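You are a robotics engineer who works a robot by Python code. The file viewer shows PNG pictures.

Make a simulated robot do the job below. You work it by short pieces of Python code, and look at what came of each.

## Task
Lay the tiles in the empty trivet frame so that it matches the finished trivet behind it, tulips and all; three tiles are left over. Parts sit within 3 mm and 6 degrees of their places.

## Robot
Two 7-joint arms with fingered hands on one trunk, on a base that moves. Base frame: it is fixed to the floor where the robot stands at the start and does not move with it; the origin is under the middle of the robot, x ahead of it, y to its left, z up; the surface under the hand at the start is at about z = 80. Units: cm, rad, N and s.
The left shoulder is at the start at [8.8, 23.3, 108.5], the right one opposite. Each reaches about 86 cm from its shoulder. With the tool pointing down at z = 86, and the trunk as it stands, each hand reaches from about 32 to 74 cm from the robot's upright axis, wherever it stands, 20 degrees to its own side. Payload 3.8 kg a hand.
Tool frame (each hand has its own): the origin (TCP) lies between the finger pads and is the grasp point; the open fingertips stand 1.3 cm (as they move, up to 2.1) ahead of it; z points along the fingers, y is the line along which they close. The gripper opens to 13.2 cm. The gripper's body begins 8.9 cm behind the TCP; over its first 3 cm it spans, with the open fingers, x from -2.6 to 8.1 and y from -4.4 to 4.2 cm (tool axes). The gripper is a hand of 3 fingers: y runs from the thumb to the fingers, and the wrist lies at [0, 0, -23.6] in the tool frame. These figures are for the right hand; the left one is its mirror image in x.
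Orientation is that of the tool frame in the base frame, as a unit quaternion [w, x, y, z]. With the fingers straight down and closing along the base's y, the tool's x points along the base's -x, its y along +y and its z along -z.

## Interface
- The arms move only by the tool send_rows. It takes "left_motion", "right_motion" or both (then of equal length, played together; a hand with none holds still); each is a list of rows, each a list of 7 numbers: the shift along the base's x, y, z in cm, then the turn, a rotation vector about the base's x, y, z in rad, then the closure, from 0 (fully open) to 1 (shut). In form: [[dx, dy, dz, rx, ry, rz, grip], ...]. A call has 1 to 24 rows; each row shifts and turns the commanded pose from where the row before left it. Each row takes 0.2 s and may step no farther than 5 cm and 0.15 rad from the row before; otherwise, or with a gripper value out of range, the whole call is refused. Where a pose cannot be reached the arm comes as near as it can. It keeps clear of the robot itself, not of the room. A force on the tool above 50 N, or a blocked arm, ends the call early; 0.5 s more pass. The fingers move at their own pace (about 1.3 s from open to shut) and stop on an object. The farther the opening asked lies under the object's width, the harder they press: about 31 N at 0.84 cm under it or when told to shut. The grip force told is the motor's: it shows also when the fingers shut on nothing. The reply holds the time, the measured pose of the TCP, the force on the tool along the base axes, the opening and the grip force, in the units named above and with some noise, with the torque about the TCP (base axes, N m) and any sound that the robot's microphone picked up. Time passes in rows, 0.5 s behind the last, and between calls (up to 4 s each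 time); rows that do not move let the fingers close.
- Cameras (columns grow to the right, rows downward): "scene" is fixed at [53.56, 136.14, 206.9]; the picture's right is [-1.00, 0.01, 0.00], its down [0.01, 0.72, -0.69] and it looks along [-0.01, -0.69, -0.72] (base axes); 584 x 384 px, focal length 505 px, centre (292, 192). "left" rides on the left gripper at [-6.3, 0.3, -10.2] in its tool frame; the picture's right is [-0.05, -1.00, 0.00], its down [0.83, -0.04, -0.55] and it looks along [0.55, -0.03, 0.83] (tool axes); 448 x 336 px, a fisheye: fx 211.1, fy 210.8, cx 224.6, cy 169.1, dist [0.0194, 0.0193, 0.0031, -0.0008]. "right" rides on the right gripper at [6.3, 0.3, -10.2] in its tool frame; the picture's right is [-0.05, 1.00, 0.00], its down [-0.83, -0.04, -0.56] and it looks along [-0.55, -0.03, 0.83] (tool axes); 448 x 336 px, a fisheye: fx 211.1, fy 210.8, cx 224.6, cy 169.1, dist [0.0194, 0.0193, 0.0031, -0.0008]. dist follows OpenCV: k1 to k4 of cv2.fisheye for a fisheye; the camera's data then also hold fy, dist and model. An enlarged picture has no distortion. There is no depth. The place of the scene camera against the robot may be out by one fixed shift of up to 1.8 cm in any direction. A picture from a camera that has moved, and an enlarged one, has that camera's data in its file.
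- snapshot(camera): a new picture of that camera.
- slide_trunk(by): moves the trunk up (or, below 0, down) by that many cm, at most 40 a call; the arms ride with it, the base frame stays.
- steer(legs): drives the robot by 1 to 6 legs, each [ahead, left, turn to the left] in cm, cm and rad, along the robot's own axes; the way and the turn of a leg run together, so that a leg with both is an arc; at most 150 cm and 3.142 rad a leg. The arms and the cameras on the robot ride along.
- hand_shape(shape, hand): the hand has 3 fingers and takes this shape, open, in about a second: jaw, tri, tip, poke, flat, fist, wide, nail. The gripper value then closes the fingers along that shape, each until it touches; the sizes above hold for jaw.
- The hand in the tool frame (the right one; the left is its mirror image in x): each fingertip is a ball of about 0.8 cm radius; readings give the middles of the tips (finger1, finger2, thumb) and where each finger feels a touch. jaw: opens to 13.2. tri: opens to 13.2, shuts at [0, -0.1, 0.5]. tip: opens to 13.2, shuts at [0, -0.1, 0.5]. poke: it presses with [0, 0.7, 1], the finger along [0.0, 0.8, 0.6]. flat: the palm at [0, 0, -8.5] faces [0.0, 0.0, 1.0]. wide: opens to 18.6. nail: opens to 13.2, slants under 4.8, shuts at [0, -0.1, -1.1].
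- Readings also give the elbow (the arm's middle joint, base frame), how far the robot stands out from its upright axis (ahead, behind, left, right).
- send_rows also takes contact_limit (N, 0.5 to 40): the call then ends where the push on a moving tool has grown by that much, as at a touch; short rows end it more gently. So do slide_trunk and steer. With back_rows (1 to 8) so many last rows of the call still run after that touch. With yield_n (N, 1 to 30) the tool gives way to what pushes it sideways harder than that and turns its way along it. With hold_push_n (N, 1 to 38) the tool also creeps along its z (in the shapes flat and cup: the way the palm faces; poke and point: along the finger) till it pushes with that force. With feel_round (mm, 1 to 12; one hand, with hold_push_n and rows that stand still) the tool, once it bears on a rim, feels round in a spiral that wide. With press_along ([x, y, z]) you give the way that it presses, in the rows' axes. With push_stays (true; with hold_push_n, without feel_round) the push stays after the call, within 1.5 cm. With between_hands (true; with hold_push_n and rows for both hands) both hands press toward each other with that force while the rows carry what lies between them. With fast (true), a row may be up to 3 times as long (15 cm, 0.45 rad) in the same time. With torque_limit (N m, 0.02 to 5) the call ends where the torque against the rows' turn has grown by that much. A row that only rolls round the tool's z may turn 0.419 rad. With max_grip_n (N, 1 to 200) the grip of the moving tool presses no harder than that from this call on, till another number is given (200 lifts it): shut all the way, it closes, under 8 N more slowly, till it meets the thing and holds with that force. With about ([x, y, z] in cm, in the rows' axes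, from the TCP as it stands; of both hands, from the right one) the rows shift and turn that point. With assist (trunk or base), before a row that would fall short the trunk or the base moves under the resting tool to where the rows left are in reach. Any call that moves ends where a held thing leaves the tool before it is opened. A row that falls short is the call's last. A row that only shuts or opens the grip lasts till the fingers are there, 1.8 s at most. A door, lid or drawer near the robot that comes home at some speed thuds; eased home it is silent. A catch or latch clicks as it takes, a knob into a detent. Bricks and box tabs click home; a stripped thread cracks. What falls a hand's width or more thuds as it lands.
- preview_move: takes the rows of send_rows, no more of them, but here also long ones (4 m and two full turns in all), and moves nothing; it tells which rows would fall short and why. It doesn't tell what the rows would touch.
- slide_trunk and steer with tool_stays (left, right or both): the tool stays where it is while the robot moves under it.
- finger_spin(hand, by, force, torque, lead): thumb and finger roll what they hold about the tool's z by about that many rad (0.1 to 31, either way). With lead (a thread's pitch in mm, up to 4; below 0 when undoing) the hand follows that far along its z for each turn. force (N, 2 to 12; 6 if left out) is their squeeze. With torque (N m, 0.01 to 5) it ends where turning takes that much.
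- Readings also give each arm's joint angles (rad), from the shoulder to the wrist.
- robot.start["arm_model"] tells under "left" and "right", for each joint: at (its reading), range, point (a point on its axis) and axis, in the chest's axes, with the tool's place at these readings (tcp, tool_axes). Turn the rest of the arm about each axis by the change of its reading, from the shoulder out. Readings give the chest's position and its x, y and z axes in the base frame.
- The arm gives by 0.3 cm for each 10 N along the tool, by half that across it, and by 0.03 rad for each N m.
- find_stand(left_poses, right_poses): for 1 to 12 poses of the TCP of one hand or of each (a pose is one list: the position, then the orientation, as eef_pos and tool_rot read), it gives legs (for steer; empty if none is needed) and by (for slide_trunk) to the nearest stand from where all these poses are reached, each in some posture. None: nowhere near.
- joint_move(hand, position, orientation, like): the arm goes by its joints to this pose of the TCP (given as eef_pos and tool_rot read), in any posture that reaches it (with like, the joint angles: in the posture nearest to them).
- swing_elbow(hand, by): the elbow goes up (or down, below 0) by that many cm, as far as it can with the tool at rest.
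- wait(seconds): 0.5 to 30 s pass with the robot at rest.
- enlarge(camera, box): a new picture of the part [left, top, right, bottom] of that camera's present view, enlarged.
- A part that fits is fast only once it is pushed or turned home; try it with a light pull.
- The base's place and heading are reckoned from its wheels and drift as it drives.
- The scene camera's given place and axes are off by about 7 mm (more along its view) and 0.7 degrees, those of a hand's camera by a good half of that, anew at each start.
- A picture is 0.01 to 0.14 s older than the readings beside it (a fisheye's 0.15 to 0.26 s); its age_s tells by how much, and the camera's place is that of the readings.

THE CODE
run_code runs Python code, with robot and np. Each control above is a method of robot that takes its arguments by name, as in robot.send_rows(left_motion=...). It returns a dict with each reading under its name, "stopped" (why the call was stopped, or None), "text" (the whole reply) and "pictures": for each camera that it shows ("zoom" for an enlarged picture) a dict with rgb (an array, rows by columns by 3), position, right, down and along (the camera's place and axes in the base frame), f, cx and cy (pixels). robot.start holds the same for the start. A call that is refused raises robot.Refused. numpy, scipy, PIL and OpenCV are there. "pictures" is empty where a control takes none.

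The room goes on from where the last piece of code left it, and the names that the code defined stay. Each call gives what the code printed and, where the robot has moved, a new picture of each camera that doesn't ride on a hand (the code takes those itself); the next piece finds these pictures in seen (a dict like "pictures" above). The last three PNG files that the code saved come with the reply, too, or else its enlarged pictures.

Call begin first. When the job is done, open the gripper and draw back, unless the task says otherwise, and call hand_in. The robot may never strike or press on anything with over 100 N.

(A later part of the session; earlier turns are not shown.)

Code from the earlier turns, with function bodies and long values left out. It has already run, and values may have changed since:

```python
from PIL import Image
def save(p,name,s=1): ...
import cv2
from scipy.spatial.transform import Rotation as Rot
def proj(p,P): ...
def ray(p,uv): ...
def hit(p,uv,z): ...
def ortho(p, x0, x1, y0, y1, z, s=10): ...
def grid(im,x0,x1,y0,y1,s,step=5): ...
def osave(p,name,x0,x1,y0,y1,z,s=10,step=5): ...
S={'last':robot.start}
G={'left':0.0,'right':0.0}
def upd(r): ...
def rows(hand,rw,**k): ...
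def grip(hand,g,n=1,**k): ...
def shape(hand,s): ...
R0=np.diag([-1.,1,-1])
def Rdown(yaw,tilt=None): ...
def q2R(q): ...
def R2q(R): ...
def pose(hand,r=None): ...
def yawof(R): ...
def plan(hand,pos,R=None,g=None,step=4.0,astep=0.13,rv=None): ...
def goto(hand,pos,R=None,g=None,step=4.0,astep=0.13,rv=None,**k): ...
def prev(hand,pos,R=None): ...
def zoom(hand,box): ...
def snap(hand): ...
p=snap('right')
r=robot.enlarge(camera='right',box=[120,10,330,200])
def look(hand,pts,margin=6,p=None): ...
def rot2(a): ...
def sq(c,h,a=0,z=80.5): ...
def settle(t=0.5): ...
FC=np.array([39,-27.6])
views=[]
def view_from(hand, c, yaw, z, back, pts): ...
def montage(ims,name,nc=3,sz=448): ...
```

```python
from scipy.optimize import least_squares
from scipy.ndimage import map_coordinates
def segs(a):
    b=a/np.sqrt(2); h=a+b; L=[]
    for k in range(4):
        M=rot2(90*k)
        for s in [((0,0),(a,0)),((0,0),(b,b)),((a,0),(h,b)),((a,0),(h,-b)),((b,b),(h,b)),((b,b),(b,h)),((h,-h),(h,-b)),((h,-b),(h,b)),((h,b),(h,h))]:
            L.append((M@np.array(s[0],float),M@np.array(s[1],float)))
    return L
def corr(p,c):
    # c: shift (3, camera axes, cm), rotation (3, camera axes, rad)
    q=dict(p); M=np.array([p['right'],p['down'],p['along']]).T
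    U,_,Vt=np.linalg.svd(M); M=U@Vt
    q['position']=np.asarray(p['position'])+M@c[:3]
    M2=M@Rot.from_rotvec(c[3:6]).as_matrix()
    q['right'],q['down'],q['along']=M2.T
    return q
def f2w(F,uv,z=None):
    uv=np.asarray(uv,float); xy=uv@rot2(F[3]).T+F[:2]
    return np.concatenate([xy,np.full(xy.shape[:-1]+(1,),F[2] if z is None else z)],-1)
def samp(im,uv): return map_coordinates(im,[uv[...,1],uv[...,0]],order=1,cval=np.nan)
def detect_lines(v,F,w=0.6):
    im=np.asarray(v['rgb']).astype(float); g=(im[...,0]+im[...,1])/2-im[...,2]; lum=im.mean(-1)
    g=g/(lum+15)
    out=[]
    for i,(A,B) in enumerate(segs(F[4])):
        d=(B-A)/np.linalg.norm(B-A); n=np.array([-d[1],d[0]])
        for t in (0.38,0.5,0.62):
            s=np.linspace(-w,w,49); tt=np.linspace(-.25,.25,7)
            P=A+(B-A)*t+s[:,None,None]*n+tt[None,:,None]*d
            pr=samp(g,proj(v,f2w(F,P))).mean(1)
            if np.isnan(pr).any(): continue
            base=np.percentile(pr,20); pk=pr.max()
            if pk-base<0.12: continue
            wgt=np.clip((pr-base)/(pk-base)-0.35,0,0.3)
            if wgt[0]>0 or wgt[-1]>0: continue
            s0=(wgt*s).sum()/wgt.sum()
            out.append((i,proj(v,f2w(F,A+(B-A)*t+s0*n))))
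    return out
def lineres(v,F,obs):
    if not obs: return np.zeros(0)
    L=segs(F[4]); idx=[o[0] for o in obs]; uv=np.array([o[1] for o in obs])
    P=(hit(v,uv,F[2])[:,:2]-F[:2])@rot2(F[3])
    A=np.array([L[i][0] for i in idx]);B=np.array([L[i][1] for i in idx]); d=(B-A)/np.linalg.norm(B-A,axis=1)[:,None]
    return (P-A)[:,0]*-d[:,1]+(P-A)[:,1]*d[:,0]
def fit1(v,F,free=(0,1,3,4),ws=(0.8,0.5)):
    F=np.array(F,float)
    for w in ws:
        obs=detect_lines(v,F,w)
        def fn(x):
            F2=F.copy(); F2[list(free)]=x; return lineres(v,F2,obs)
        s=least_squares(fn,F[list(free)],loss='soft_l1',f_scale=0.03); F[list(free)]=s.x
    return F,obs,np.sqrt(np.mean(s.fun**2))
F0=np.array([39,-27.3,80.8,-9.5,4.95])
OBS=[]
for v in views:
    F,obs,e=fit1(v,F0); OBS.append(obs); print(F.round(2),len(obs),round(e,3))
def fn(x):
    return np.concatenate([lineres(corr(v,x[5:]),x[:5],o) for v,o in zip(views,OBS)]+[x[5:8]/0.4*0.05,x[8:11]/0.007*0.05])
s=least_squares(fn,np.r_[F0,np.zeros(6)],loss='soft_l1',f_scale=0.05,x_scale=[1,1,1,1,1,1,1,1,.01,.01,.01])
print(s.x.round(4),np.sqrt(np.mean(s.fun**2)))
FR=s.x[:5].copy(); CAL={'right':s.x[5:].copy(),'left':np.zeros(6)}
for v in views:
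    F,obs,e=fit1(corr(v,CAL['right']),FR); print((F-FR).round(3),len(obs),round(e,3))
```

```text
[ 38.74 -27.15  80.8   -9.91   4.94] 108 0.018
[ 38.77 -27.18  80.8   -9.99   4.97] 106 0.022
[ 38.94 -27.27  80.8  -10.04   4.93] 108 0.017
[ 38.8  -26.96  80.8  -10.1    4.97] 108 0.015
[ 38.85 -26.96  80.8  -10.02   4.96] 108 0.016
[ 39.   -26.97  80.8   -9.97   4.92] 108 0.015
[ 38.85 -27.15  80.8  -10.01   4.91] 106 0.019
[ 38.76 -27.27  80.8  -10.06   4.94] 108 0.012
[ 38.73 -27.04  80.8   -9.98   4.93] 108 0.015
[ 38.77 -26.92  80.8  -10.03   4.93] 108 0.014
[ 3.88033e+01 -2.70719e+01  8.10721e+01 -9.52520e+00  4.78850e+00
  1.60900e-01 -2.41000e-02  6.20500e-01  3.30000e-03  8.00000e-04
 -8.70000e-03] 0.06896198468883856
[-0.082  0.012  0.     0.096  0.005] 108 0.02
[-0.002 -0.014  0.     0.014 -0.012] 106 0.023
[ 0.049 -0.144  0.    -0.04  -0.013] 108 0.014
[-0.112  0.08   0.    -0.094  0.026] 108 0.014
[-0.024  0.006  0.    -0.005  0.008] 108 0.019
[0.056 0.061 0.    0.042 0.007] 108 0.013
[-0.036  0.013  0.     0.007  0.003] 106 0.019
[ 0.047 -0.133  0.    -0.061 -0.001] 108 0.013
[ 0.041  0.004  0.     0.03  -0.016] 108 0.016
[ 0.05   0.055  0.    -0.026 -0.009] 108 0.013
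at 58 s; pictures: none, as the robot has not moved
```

```python
goto('right',[45,-30,105],Rdown(-70)); goto('right',[50,-40,105],Rdown(-10)); settle()
p=corr(snap('right'),CAL['right']); save(p,'a.png',2)
z1=corr(look('right',sq([63,-30],22)),CAL['right'])
osave(p,'b.png',20,90,-85,20,81,10)
print(prev('left',[50,35,110],Rdown(-170)))
print(prev('left',[50,35,110],Rdown(170)))
print(S['last']['text'])
```

```text
left hand would fall short: row 1 (row 1: joint 6, 7 at its end (1 is at the shoulder); short by 5.0 cm and 0.75 rad; another posture of the arm reaches the last pose; with assist the robot looks for a place from which the rows are in reach)
left fingertips at the last pose, as now bent (base frame): [[50.2, 27.5, 109.6], [52.5, 27.9, 109.6], [48.8, 42.4, 109.7]]
every row is in reach
left fingertips at the last pose, as now bent (base frame): [[47.6, 27.9, 109.6], [50.0, 27.5, 109.6], [51.4, 42.4, 109.7]]
clock: 63.2
left_eef_pos: [43.68, 16.33, 107.74]
left_tool_rot: [0.0, -0.001, 1.0, 0.001]
left_ft_force: [0.2, -0.3, 0.2]
left_mean force: [0.0, 0.21, 0.05]
left_ft_torque: [0.0, 0.0, -0.01]
left_finger_gap: 13.19
left_grasp_force: 0.0
left_shape: jaw
left_fingertips: [[-1.16, 7.37, 0.47], [1.2, 7.39, 0.44], [0.05, -7.47, 0.41]]
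left_joint angles: [2.199, 1.19, -1.004, 1.834, -1.124, 1.95, -0.293]
left_elbow: [33.43, 41.61, 119.48]
right_eef_pos: [49.93, -40.1, 105.13]
right_tool_rot: [-0.001, 0.086, 0.996, 0.001]
right_ft_force: [-1.3, 0.0, 0.4]
right_mean force: [-0.09, -0.03, -0.29]
right_ft_torque: [-0.01, 0.01, 0.0]
right_finger_gap: 13.06
right_grasp_force: 0.0
right_shape: jaw
right_fingertips: [[1.21, 7.38, 0.49], [-1.21, 7.37, 0.54], [0.07, -7.51, 0.36]]
right_joint angles: [1.943, 1.566, -0.965, 1.52, 1.792, -1.986, -0.906]
right_elbow: [24.6, -50.25, 116.47]
trunk travel left (down, up): [-37.5, 10.7]
robot x, y, heading: [0.07, 0.09, 0.001]
stands out: [54.9, 28.0, 48.6, 56.7]
chest position: [4.05, -0.04, 107.41]
chest axes: [[0.8927, 0.0, -0.4507], [0.0, 1.0, 0.0], [0.4507, 0.0, 0.8927]]
at 63 s; pictures: scene, a.png, b.png
```

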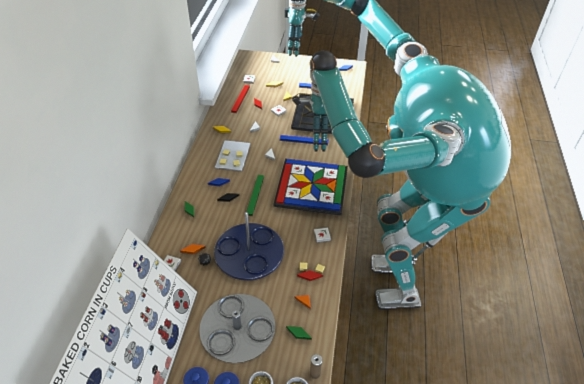

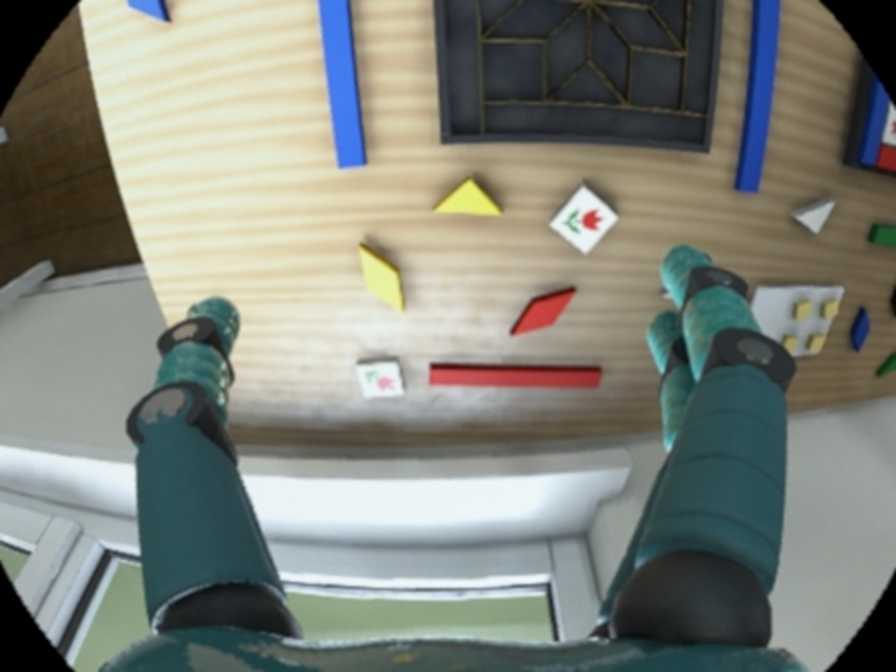

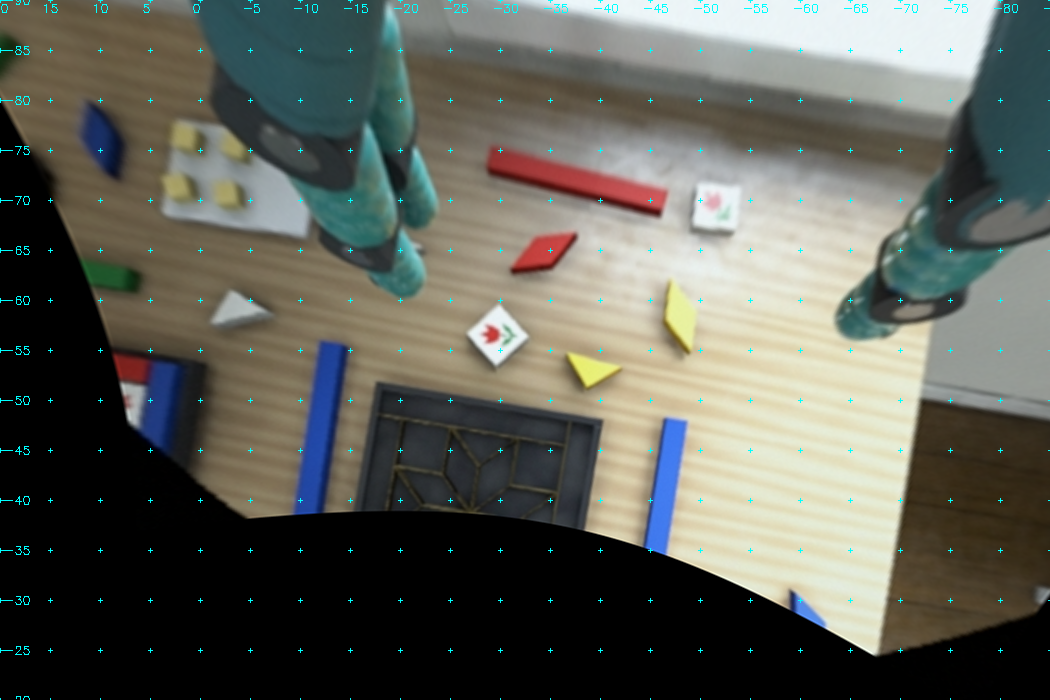

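```python
goto('right',[42,-54,90],Rdown(-10),g=0.75)
goto('right',[42,-54,83],Rdown(-10)); r=settle(1)
print(r['right_eef_pos'],r['right_fingertips'],r['right_mean force'])
zt=look('right',sq([42,-54],5,0,81.5)); save(zt,'a.png',2)
r=rows('right',[[0,0,-0.15,0,0,0,0.75]]*24,contact_limit=2.5)
print(r['text'])
r=settle(1); print(r['right_eef_pos'],r['right_fingertips'],r['right_mean force'])
zt2=look('right',sq([42,-54],5,0,80.5)); save(zt2,'b.png',2)
```

```text
[42.02, -54.0, 82.96] [[1.17, 2.45, 0.5], [-1.19, 2.42, 0.51], [-0.06, -2.6, 0.55]] [0.13, 0.1, -0.17]
STOPPED: stopped in row 12 (right hand): the force on the tool changed by as much as was asked; the commanded pose now lies on the row's line, as far along as the tool got
clock: 69.7
left_eef_pos: [43.68, 16.34, 107.74]
left_tool_rot: [0.0, -0.001, 1.0, 0.001]
left_ft_force: [-0.6, -0.2, -0.5]
left_ft_torque: [0.0, 0.0, -0.03]
left_finger_gap: 13.19
left_grasp_force: 0.0
left_shape: jaw
left_fingertips: [[-1.16, 7.37, 0.47], [1.2, 7.39, 0.44], [0.05, -7.47, 0.41]]
left_joint angles: [2.199, 1.19, -1.004, 1.834, -1.124, 1.95, -0.293]
left_elbow: [33.43, 41.61, 119.48]
right_eef_pos: [42.03, -54.14, 81.47]
right_tool_rot: [0.003, 0.091, 0.996, -0.003]
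right_ft_force: [-0.1, -0.2, 0.2]
right_ft_torque: [0.05, 0.01, 0.01]
right_finger_gap: 3.36
right_grasp_force: 0.0
right_shape: jaw
right_fingertips: [[1.17, 2.45, 0.5], [-1.19, 2.42, 0.51], [-0.01, -2.5, 0.32]]
right_joint angles: [1.347, 1.934, -1.241, 1.717, 1.836, -1.175, -1.264]
right_elbow: [13.78, -54.43, 115.63]
right joints allow a turn about the tool's z of: [4.189, -1.745]
trunk travel left (down, up): [-37.5, 10.7]
robot x, y, heading: [0.07, 0.09, 0.001]
stands out: [52.5, 28.0, 48.6, 61.8]
chest position: [4.05, -0.04, 107.41]
chest axes: [[0.8927, 0.0, -0.4506], [0.0, 1.0, 0.0], [0.4506, 0.0, 0.8927]]
stopped in row 12 (right hand): the force on the tool changed by as much as was asked; the commanded pose now lies on the row's line, as far along as the tool got
[42.04, -54.15, 81.47] [[1.17, 2.45, 0.5], [-1.22, 2.5, 0.56], [-0.01, -2.5, 0.32]] [-0.21, -0.18, 0.44]
at 71 s; pictures: scene, a.png, b.png
```

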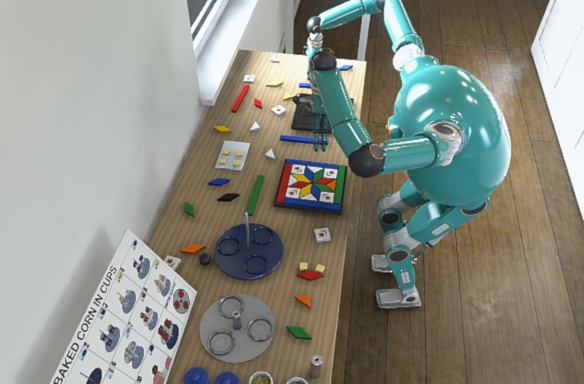

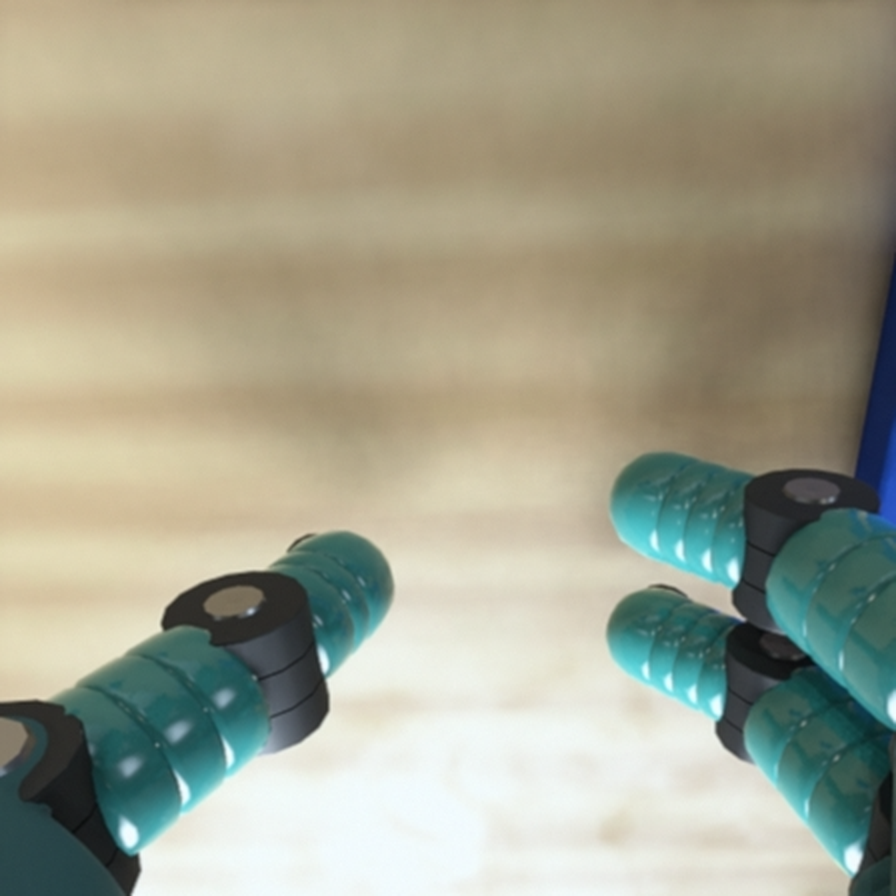

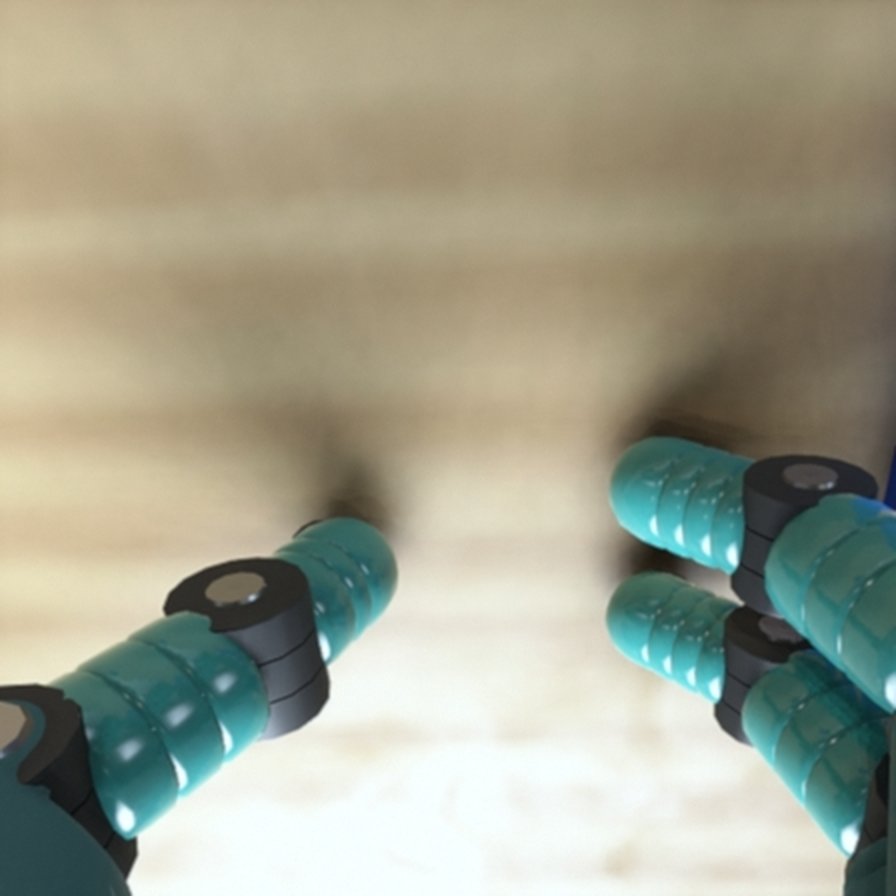

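```python
goto('right',[42,-54,90],Rdown(-10)); 
def tips(hand,r=None):
    r=r or S['last']; p,R=pose(hand,r); return np.array(r[hand+'_fingertips'])@R.T+p
def drawball(im,v,c,rad,s,col):
    d=c-v['position']; d0=np.linalg.norm(d); d/=d0; a=np.cross(d,[0,1,0.1]); a/=np.linalg.norm(a); b=np.cross(d,a)
    t=np.linspace(0,2*np.pi,60); rr=rad/np.sqrt(1-(rad/d0)**2)
    uv=proj(v,c+rr*(np.cos(t)[:,None]*a+np.sin(t)[:,None]*b))
    cv2.polylines(im,[np.int32(((uv+.5)*s-.5)*16)],True,col,1,cv2.LINE_AA,4)
def up(v,s=2): return cv2.resize(np.asarray(v['rgb']).astype(np.uint8),None,fx=s,fy=s,interpolation=cv2.INTER_CUBIC)
TV=[]
for g in [0.45,0.62,0.8]:
    grip('right',g); r=settle(.5)
    T=tips('right'); v=look('right',T,margin=25); TV.append((v,T))
    im=up(v)
    for c in T: drawball(im,v,c,0.8,2,(255,0,0)); drawball(im,corr(v,CAL['right']),c,0.8,2,(255,255,0))
    Image.fromarray(im).save('t%d.png'%(g*100))
    print(r['right_fingertips'])
```

```text
[[1.23, 4.41, 0.56], [-1.21, 4.4, 0.58], [-0.07, -4.59, 0.41]]
[[1.15, 3.2, 0.55], [-1.13, 3.27, 0.48], [0.03, -3.37, 0.47]]
[[1.25, 2.09, 0.5], [-1.24, 2.1, 0.5], [-0.06, -2.22, 0.39]]
at 77 s; pictures: scene, t45.png, t62.png, t80.png
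```

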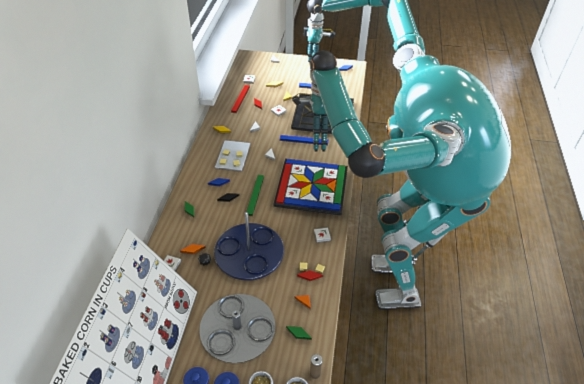

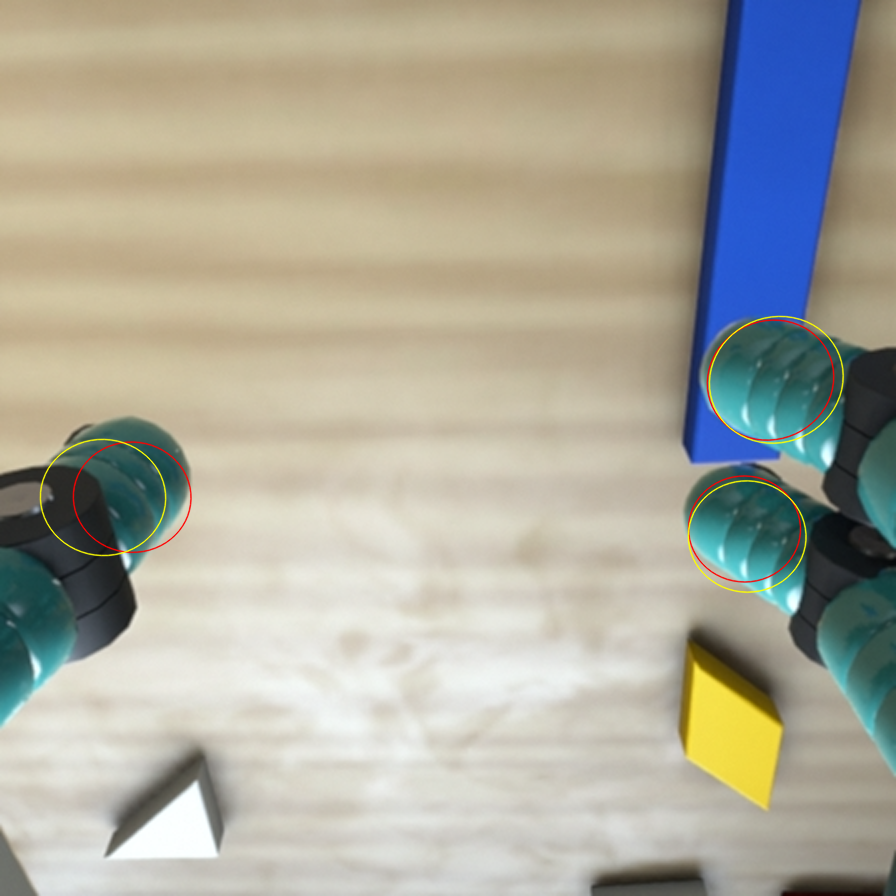

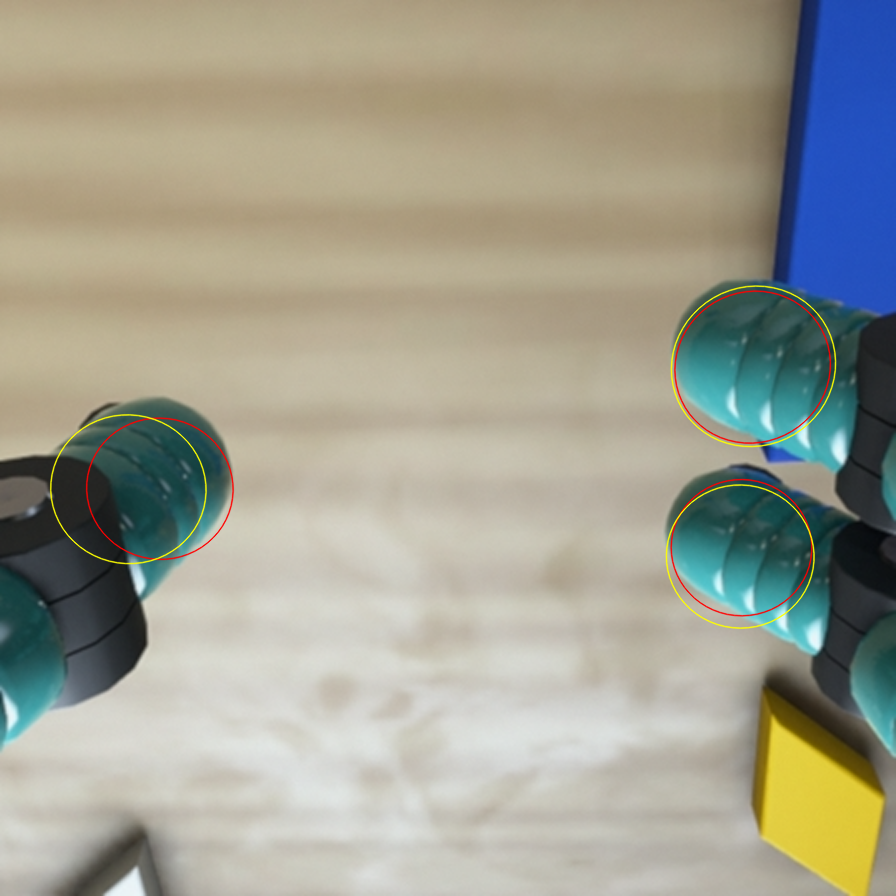

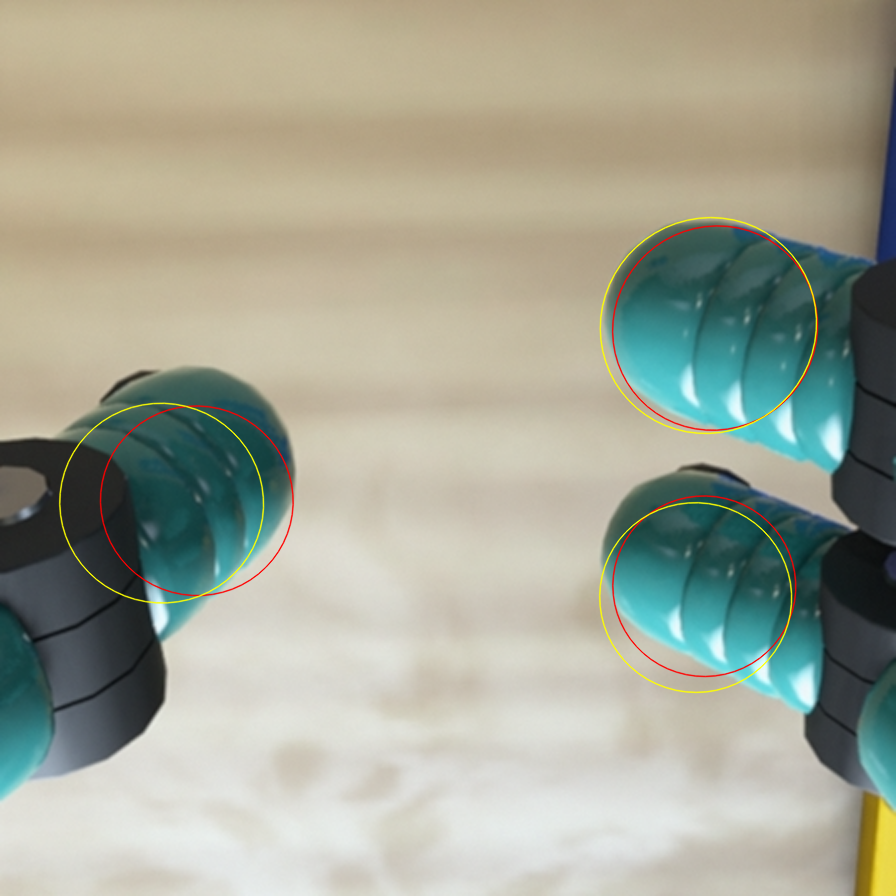

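```python
def teal(im):
    im=np.asarray(im).astype(float); return (im[...,1]+im[...,2])/2-im[...,0]
def tip_obs(v,T,c):
    vv=corr(v,c); g=teal(v['rgb']); out=[]
    for k,C in enumerate(T):
        d=C-vv['position']; d/=np.linalg.norm(d)
        a=vv['right']-d*(d@vv['right']); a/=np.linalg.norm(a); b=np.cross(d,a)  # b ~ down
        angs=np.arange(130,262,10) if k<2 else np.arange(-100,22,10)
        for t in np.radians(angs):
            rr=np.linspace(0.5,1.15,66); P=C+rr[:,None]*(np.cos(t)*a+np.sin(t)*b)
            uv=proj(vv,P); pr=samp(g,uv)
            if np.isnan(pr).any() or pr[:8].mean()<15 or pr[-8:].mean()>0: continue
            th=(pr[:20].mean()+pr[-8:].mean())/2
            j=np.argmin(np.gradient(pr)); out.append((k,uv[j]))
    return out
def tipres(v,T,obs,rad):
    uv=np.array([o[1] for o in obs]); C=T[[o[0] for o in obs]]; d=ray(v,uv); w=C-v['position']
    return np.linalg.norm(np.cross(w,d),axis=1)-rad
for g in [0.0,0.2,0.35,0.55,0.7]:
    grip('right',g); r=settle(.5)
    T=tips('right'); 
    for C in ([T[:2],T[2:]] if g<0.4 else [T]):
        v=look('right',C,margin=22); TV.append((v,T))
c0=np.array([0.1,0.2,0,0,0,-0.008])
for it in range(2):
    TO=[tip_obs(v,T,c0) for v,T in TV]
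    print([len(o) for o in TO])
    def fn(x):
        return np.concatenate([lineres(corr(v,x[5:11]),x[:5],o)*0.3 for v,o in zip(views,OBS)]+[tipres(corr(v,x[5:11]),T,o,x[11]) for (v,T),o in zip(TV,TO) if o]+[x[5:8]/0.4*0.05,x[8:11]/0.007*0.05])
    s=least_squares(fn,np.r_[FR,c0,0.8],loss='soft_l1',f_scale=0.04,x_scale=[1,1,1,1,1,1,1,1,.01,.01,.01,1])
    print(s.x.round(4),np.sqrt(np.mean(s.fun**2))); c0=s.x[5:11]
FR=s.x[:5].copy(); CAL['right']=c0.copy()
for v in views:
    F,obs,e=fit1(corr(v,CAL['right']),FR); print((F-FR).round(3),len(obs),round(e,3))
ims=[]
for v,T in TV:
    im=up(v)
    for c in T: drawball(im,corr(v,CAL['right']),c,0.8,2,(255,0,0))
    ims.append(im)
montage(ims,'a.png',4,360)
```

```text
[30, 41, 41, 26, 12, 25, 13, 10, 13, 39, 41]
[ 3.87885e+01 -2.70636e+01  8.15087e+01 -9.16320e+00  4.83490e+00
 -7.55000e-02  2.38800e-01 -1.28000e-02  1.60000e-03  9.60000e-03
 -1.16000e-02  8.00400e-01] 0.036928151275457205
[28, 41, 41, 26, 13, 28, 13, 10, 13, 39, 41]
[ 3.87875e+01 -2.70630e+01  8.15032e+01 -9.10750e+00  4.83940e+00
 -7.50000e-02  2.41900e-01 -3.39000e-02  1.60000e-03  9.90000e-03
 -1.25000e-02  7.94800e-01] 0.03654412936941777
[-0.079  0.01   0.     0.101  0.003] 108 0.02
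[-0.031 -0.081  0.     0.023  0.003] 106 0.023
[ 0.062 -0.172  0.    -0.031 -0.011] 108 0.017
[-0.081  0.061  0.    -0.1    0.029] 108 0.015
[ 0.012  0.007  0.    -0.009  0.01 ] 108 0.016
[ 0.026  0.102  0.     0.028 -0.001] 108 0.015
[-0.012  0.055  0.     0.003 -0.005] 106 0.021
[ 0.034 -0.141  0.    -0.055  0.001] 108 0.011
[ 0.03   0.018  0.     0.033 -0.014] 108 0.013
[ 0.055  0.079  0.    -0.021 -0.008] 108 0.014
at 86 s; pictures: scene, a.png
```

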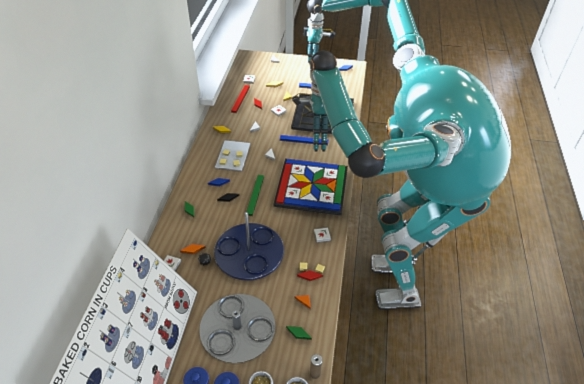

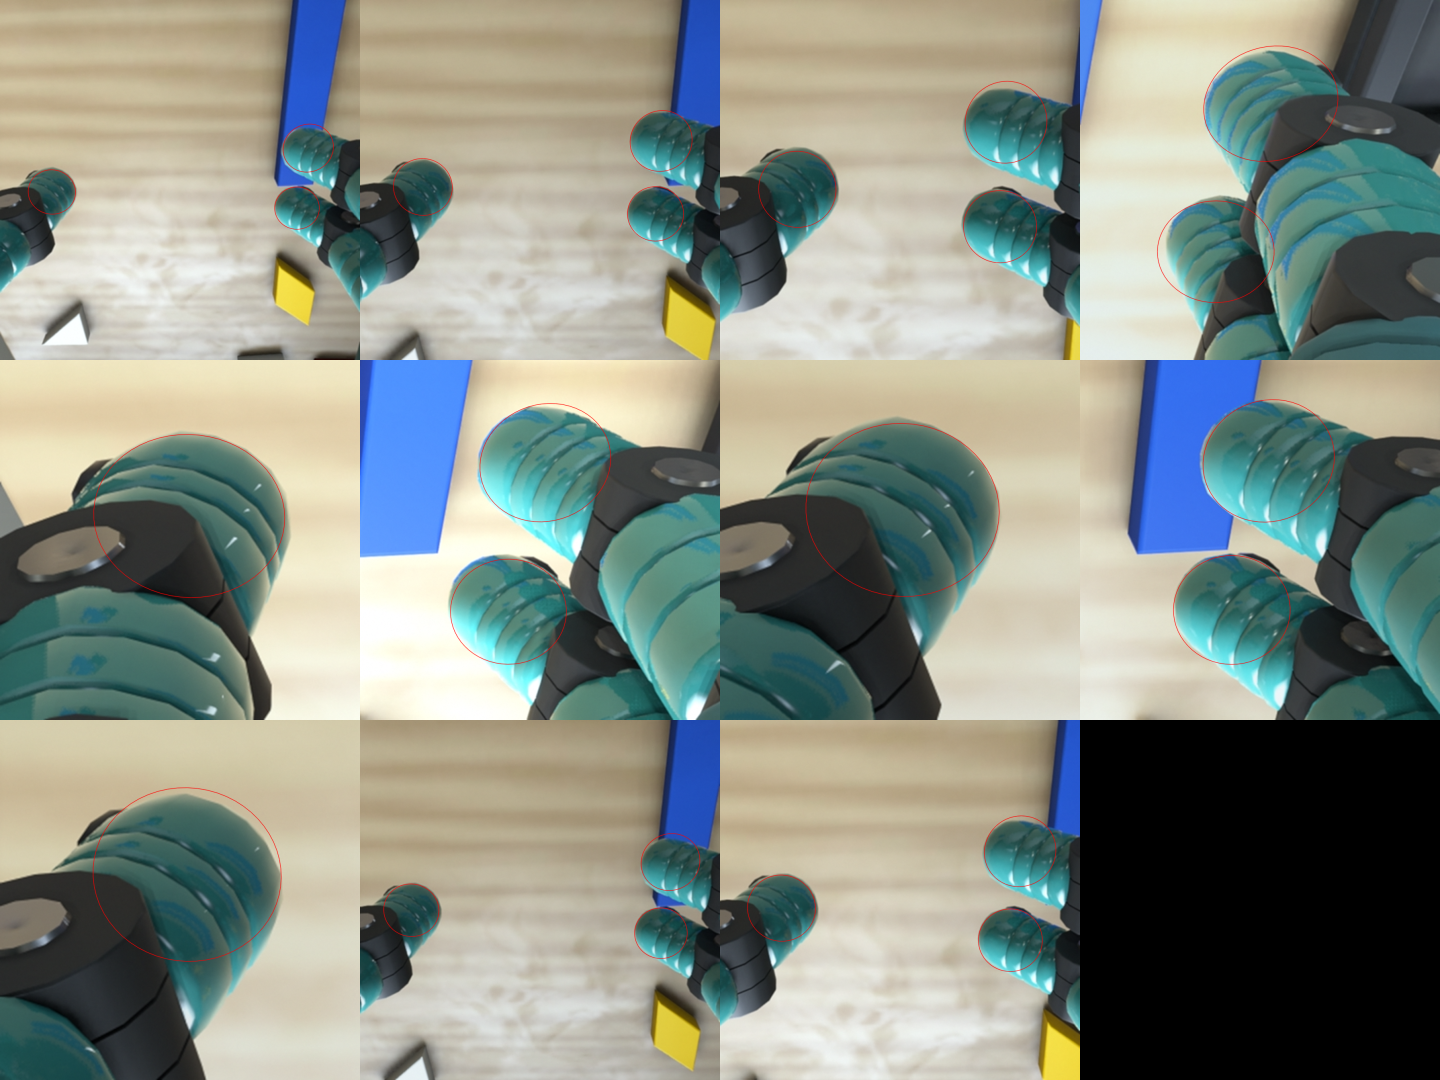

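```python
def L(hand,pts,margin=6): return corr(look(hand,pts,margin),CAL[hand])
goto('right',[42,-45,92],Rdown(-9),g=0.3)
goto('right',[44,-29,88],Rdown(-9)); settle()
v1=L('right',sq([56.3,-29.7],3.5,0,80.5)); save(v1,'a.png',2)
v2=L('right',sq(f2w(FR,[9,-8.5]),3,0,81.5)); save(v2,'b.png',2)
v3=L('right',sq(f2w(FR,[5,0]),3,0,81.5)); save(v3,'c.png',2)
```

```text
at 89 s; pictures: scene, a.png, b.png, c.png
```

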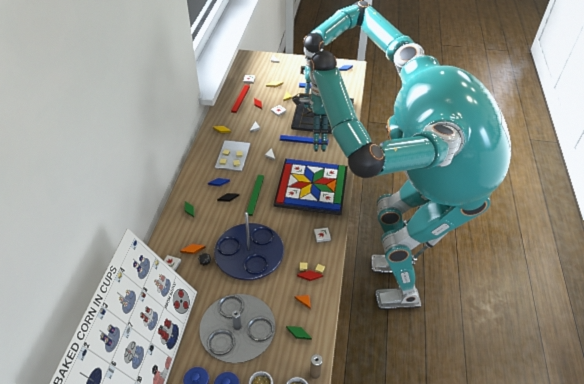

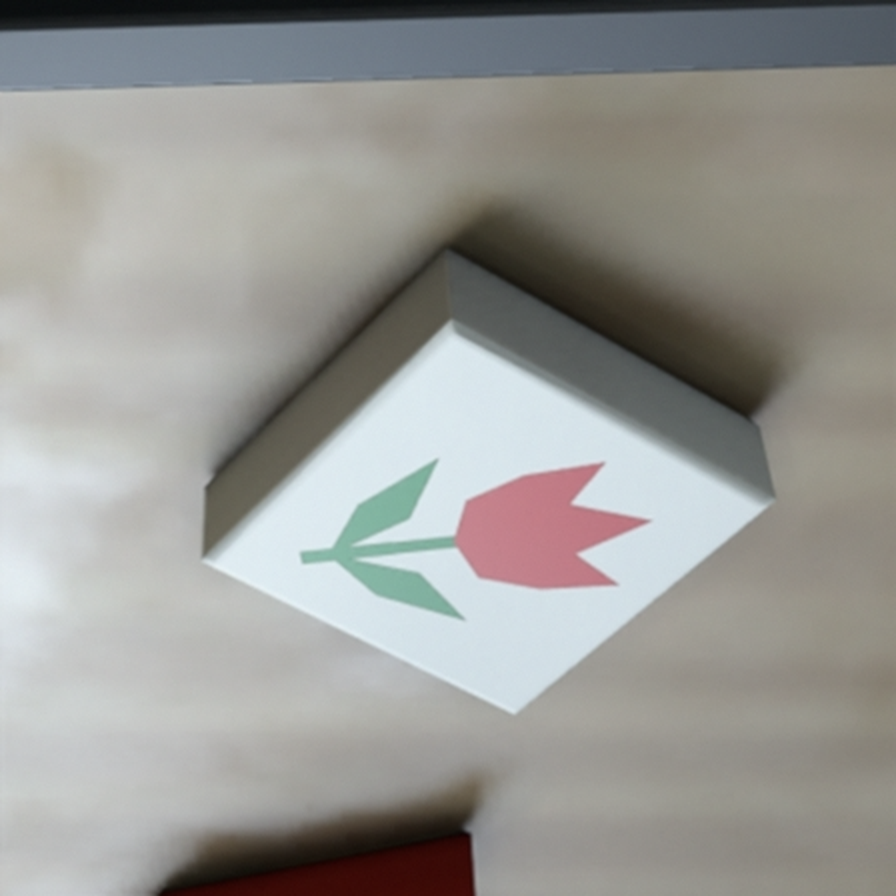

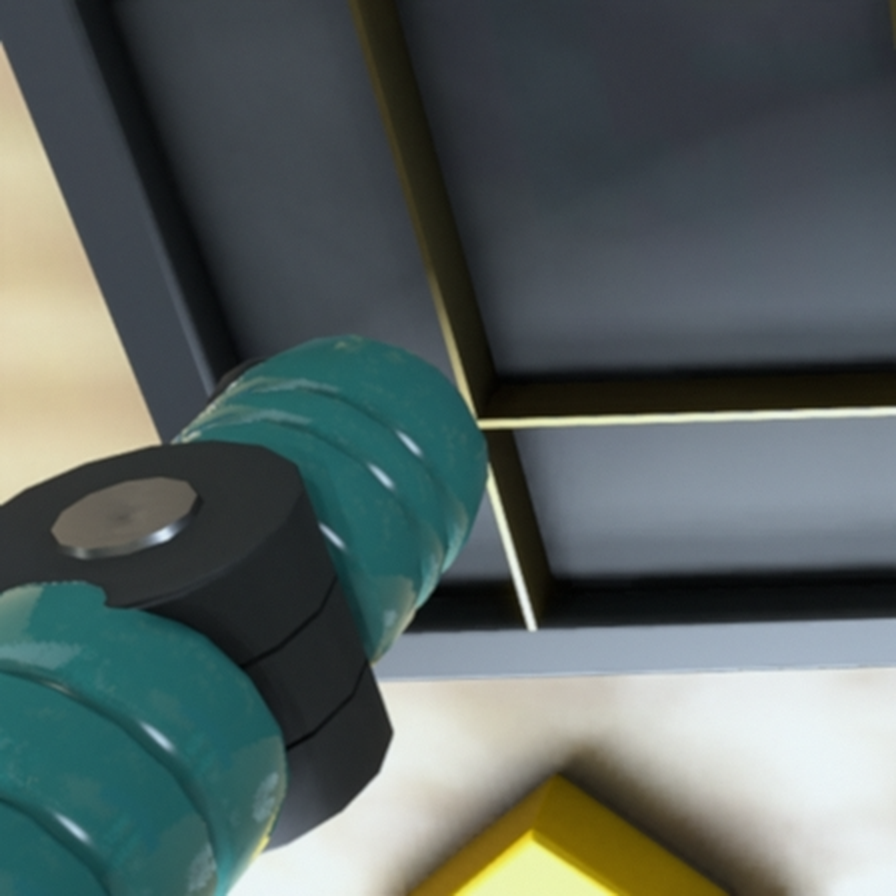

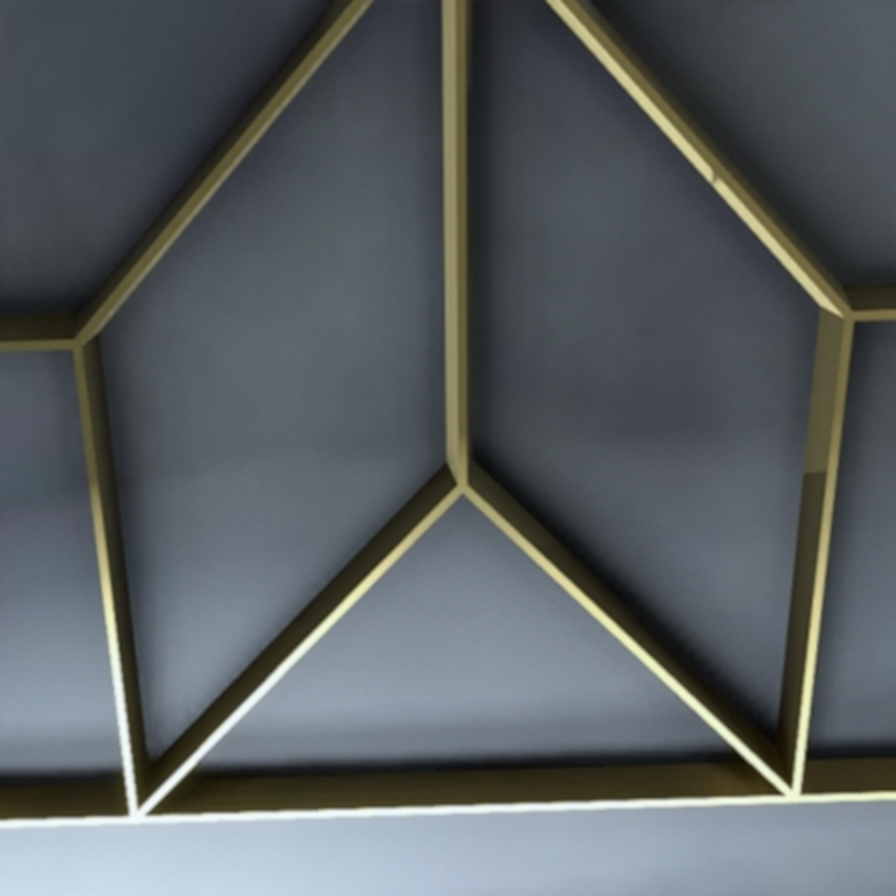

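```python
def px(uv,s=2): return (np.asarray(uv,float)+.5)/s-.5
def height(v,b,t,z0):
    B=hit(v,px(b),z0); zs=np.linspace(z0,z0+3,301); e=[np.linalg.norm(hit(v,px(t),z)[:2]-B[:2]) for z in zs]; return B.round(2),round(zs[np.argmin(e)]-z0,2)
for b,t in [((449,246),(453,322)),((206,486),(203,558)),((757,422),(776,500))]: print(height(v1,b,t,80.05))
P=hit(v1,px([(453,322),(203,558),(514,714),(776,500)]),81.05); print(P, np.linalg.norm(P-np.roll(P,1,0),axis=1))
print('div',height(v2,(550,580),(533,630),81.2),height(v2,(497,375),(480,424),81.2))
print(hit(v3,px([(445,250),(470,250)]),81.7))
osave(v3,'a.png',40,48,-32,-23.5,81.7,100,1)
# look at the frame from the side, low
goto('right',[42,-45,92],Rdown(-9),g=0.1)
goto('right',[38,-53,92],Rdown(81)); goto('right',[38,-53,85],Rdown(81)); settle()
v4=L('right',sq(f2w(FR,[8,-10]),4,0,81)); save(v4,'b.png',2)
v5=L('right',sq(f2w(FR,[-8,-10]),4,0,81)); save(v5,'c.png',2)
```

```text
(array([ 53.76, -29.29,  80.05]), np.float64(1.16))
(array([ 56.77, -32.58,  80.05]), np.float64(1.06))
(array([ 56.99, -26.32,  80.05]), np.float64(1.16))
[[ 53.90215473 -29.32749729  81.05      ]
 [ 56.83133671 -32.5925637   81.05      ]
 [ 60.15933965 -29.60291175  81.05      ]
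 [ 57.16462066 -26.30028484  81.05      ]] [4.45058415 4.38642972 4.47365872 4.45821561]
div (array([ 48.02, -36.92,  81.2 ]), np.float64(0.91)) (array([ 45.45, -36.47,  81.2 ]), np.float64(0.92))
[[ 41.51944946 -27.69405958  81.7       ]
 [ 41.56175605 -27.4790639   81.7       ]]
goto err [ 0.24  0.09 -0.2 ] 0.46
goto err [0.01 0.19 0.38] 0.62
at 95 s; pictures: scene, a.png, b.png, c.png
```

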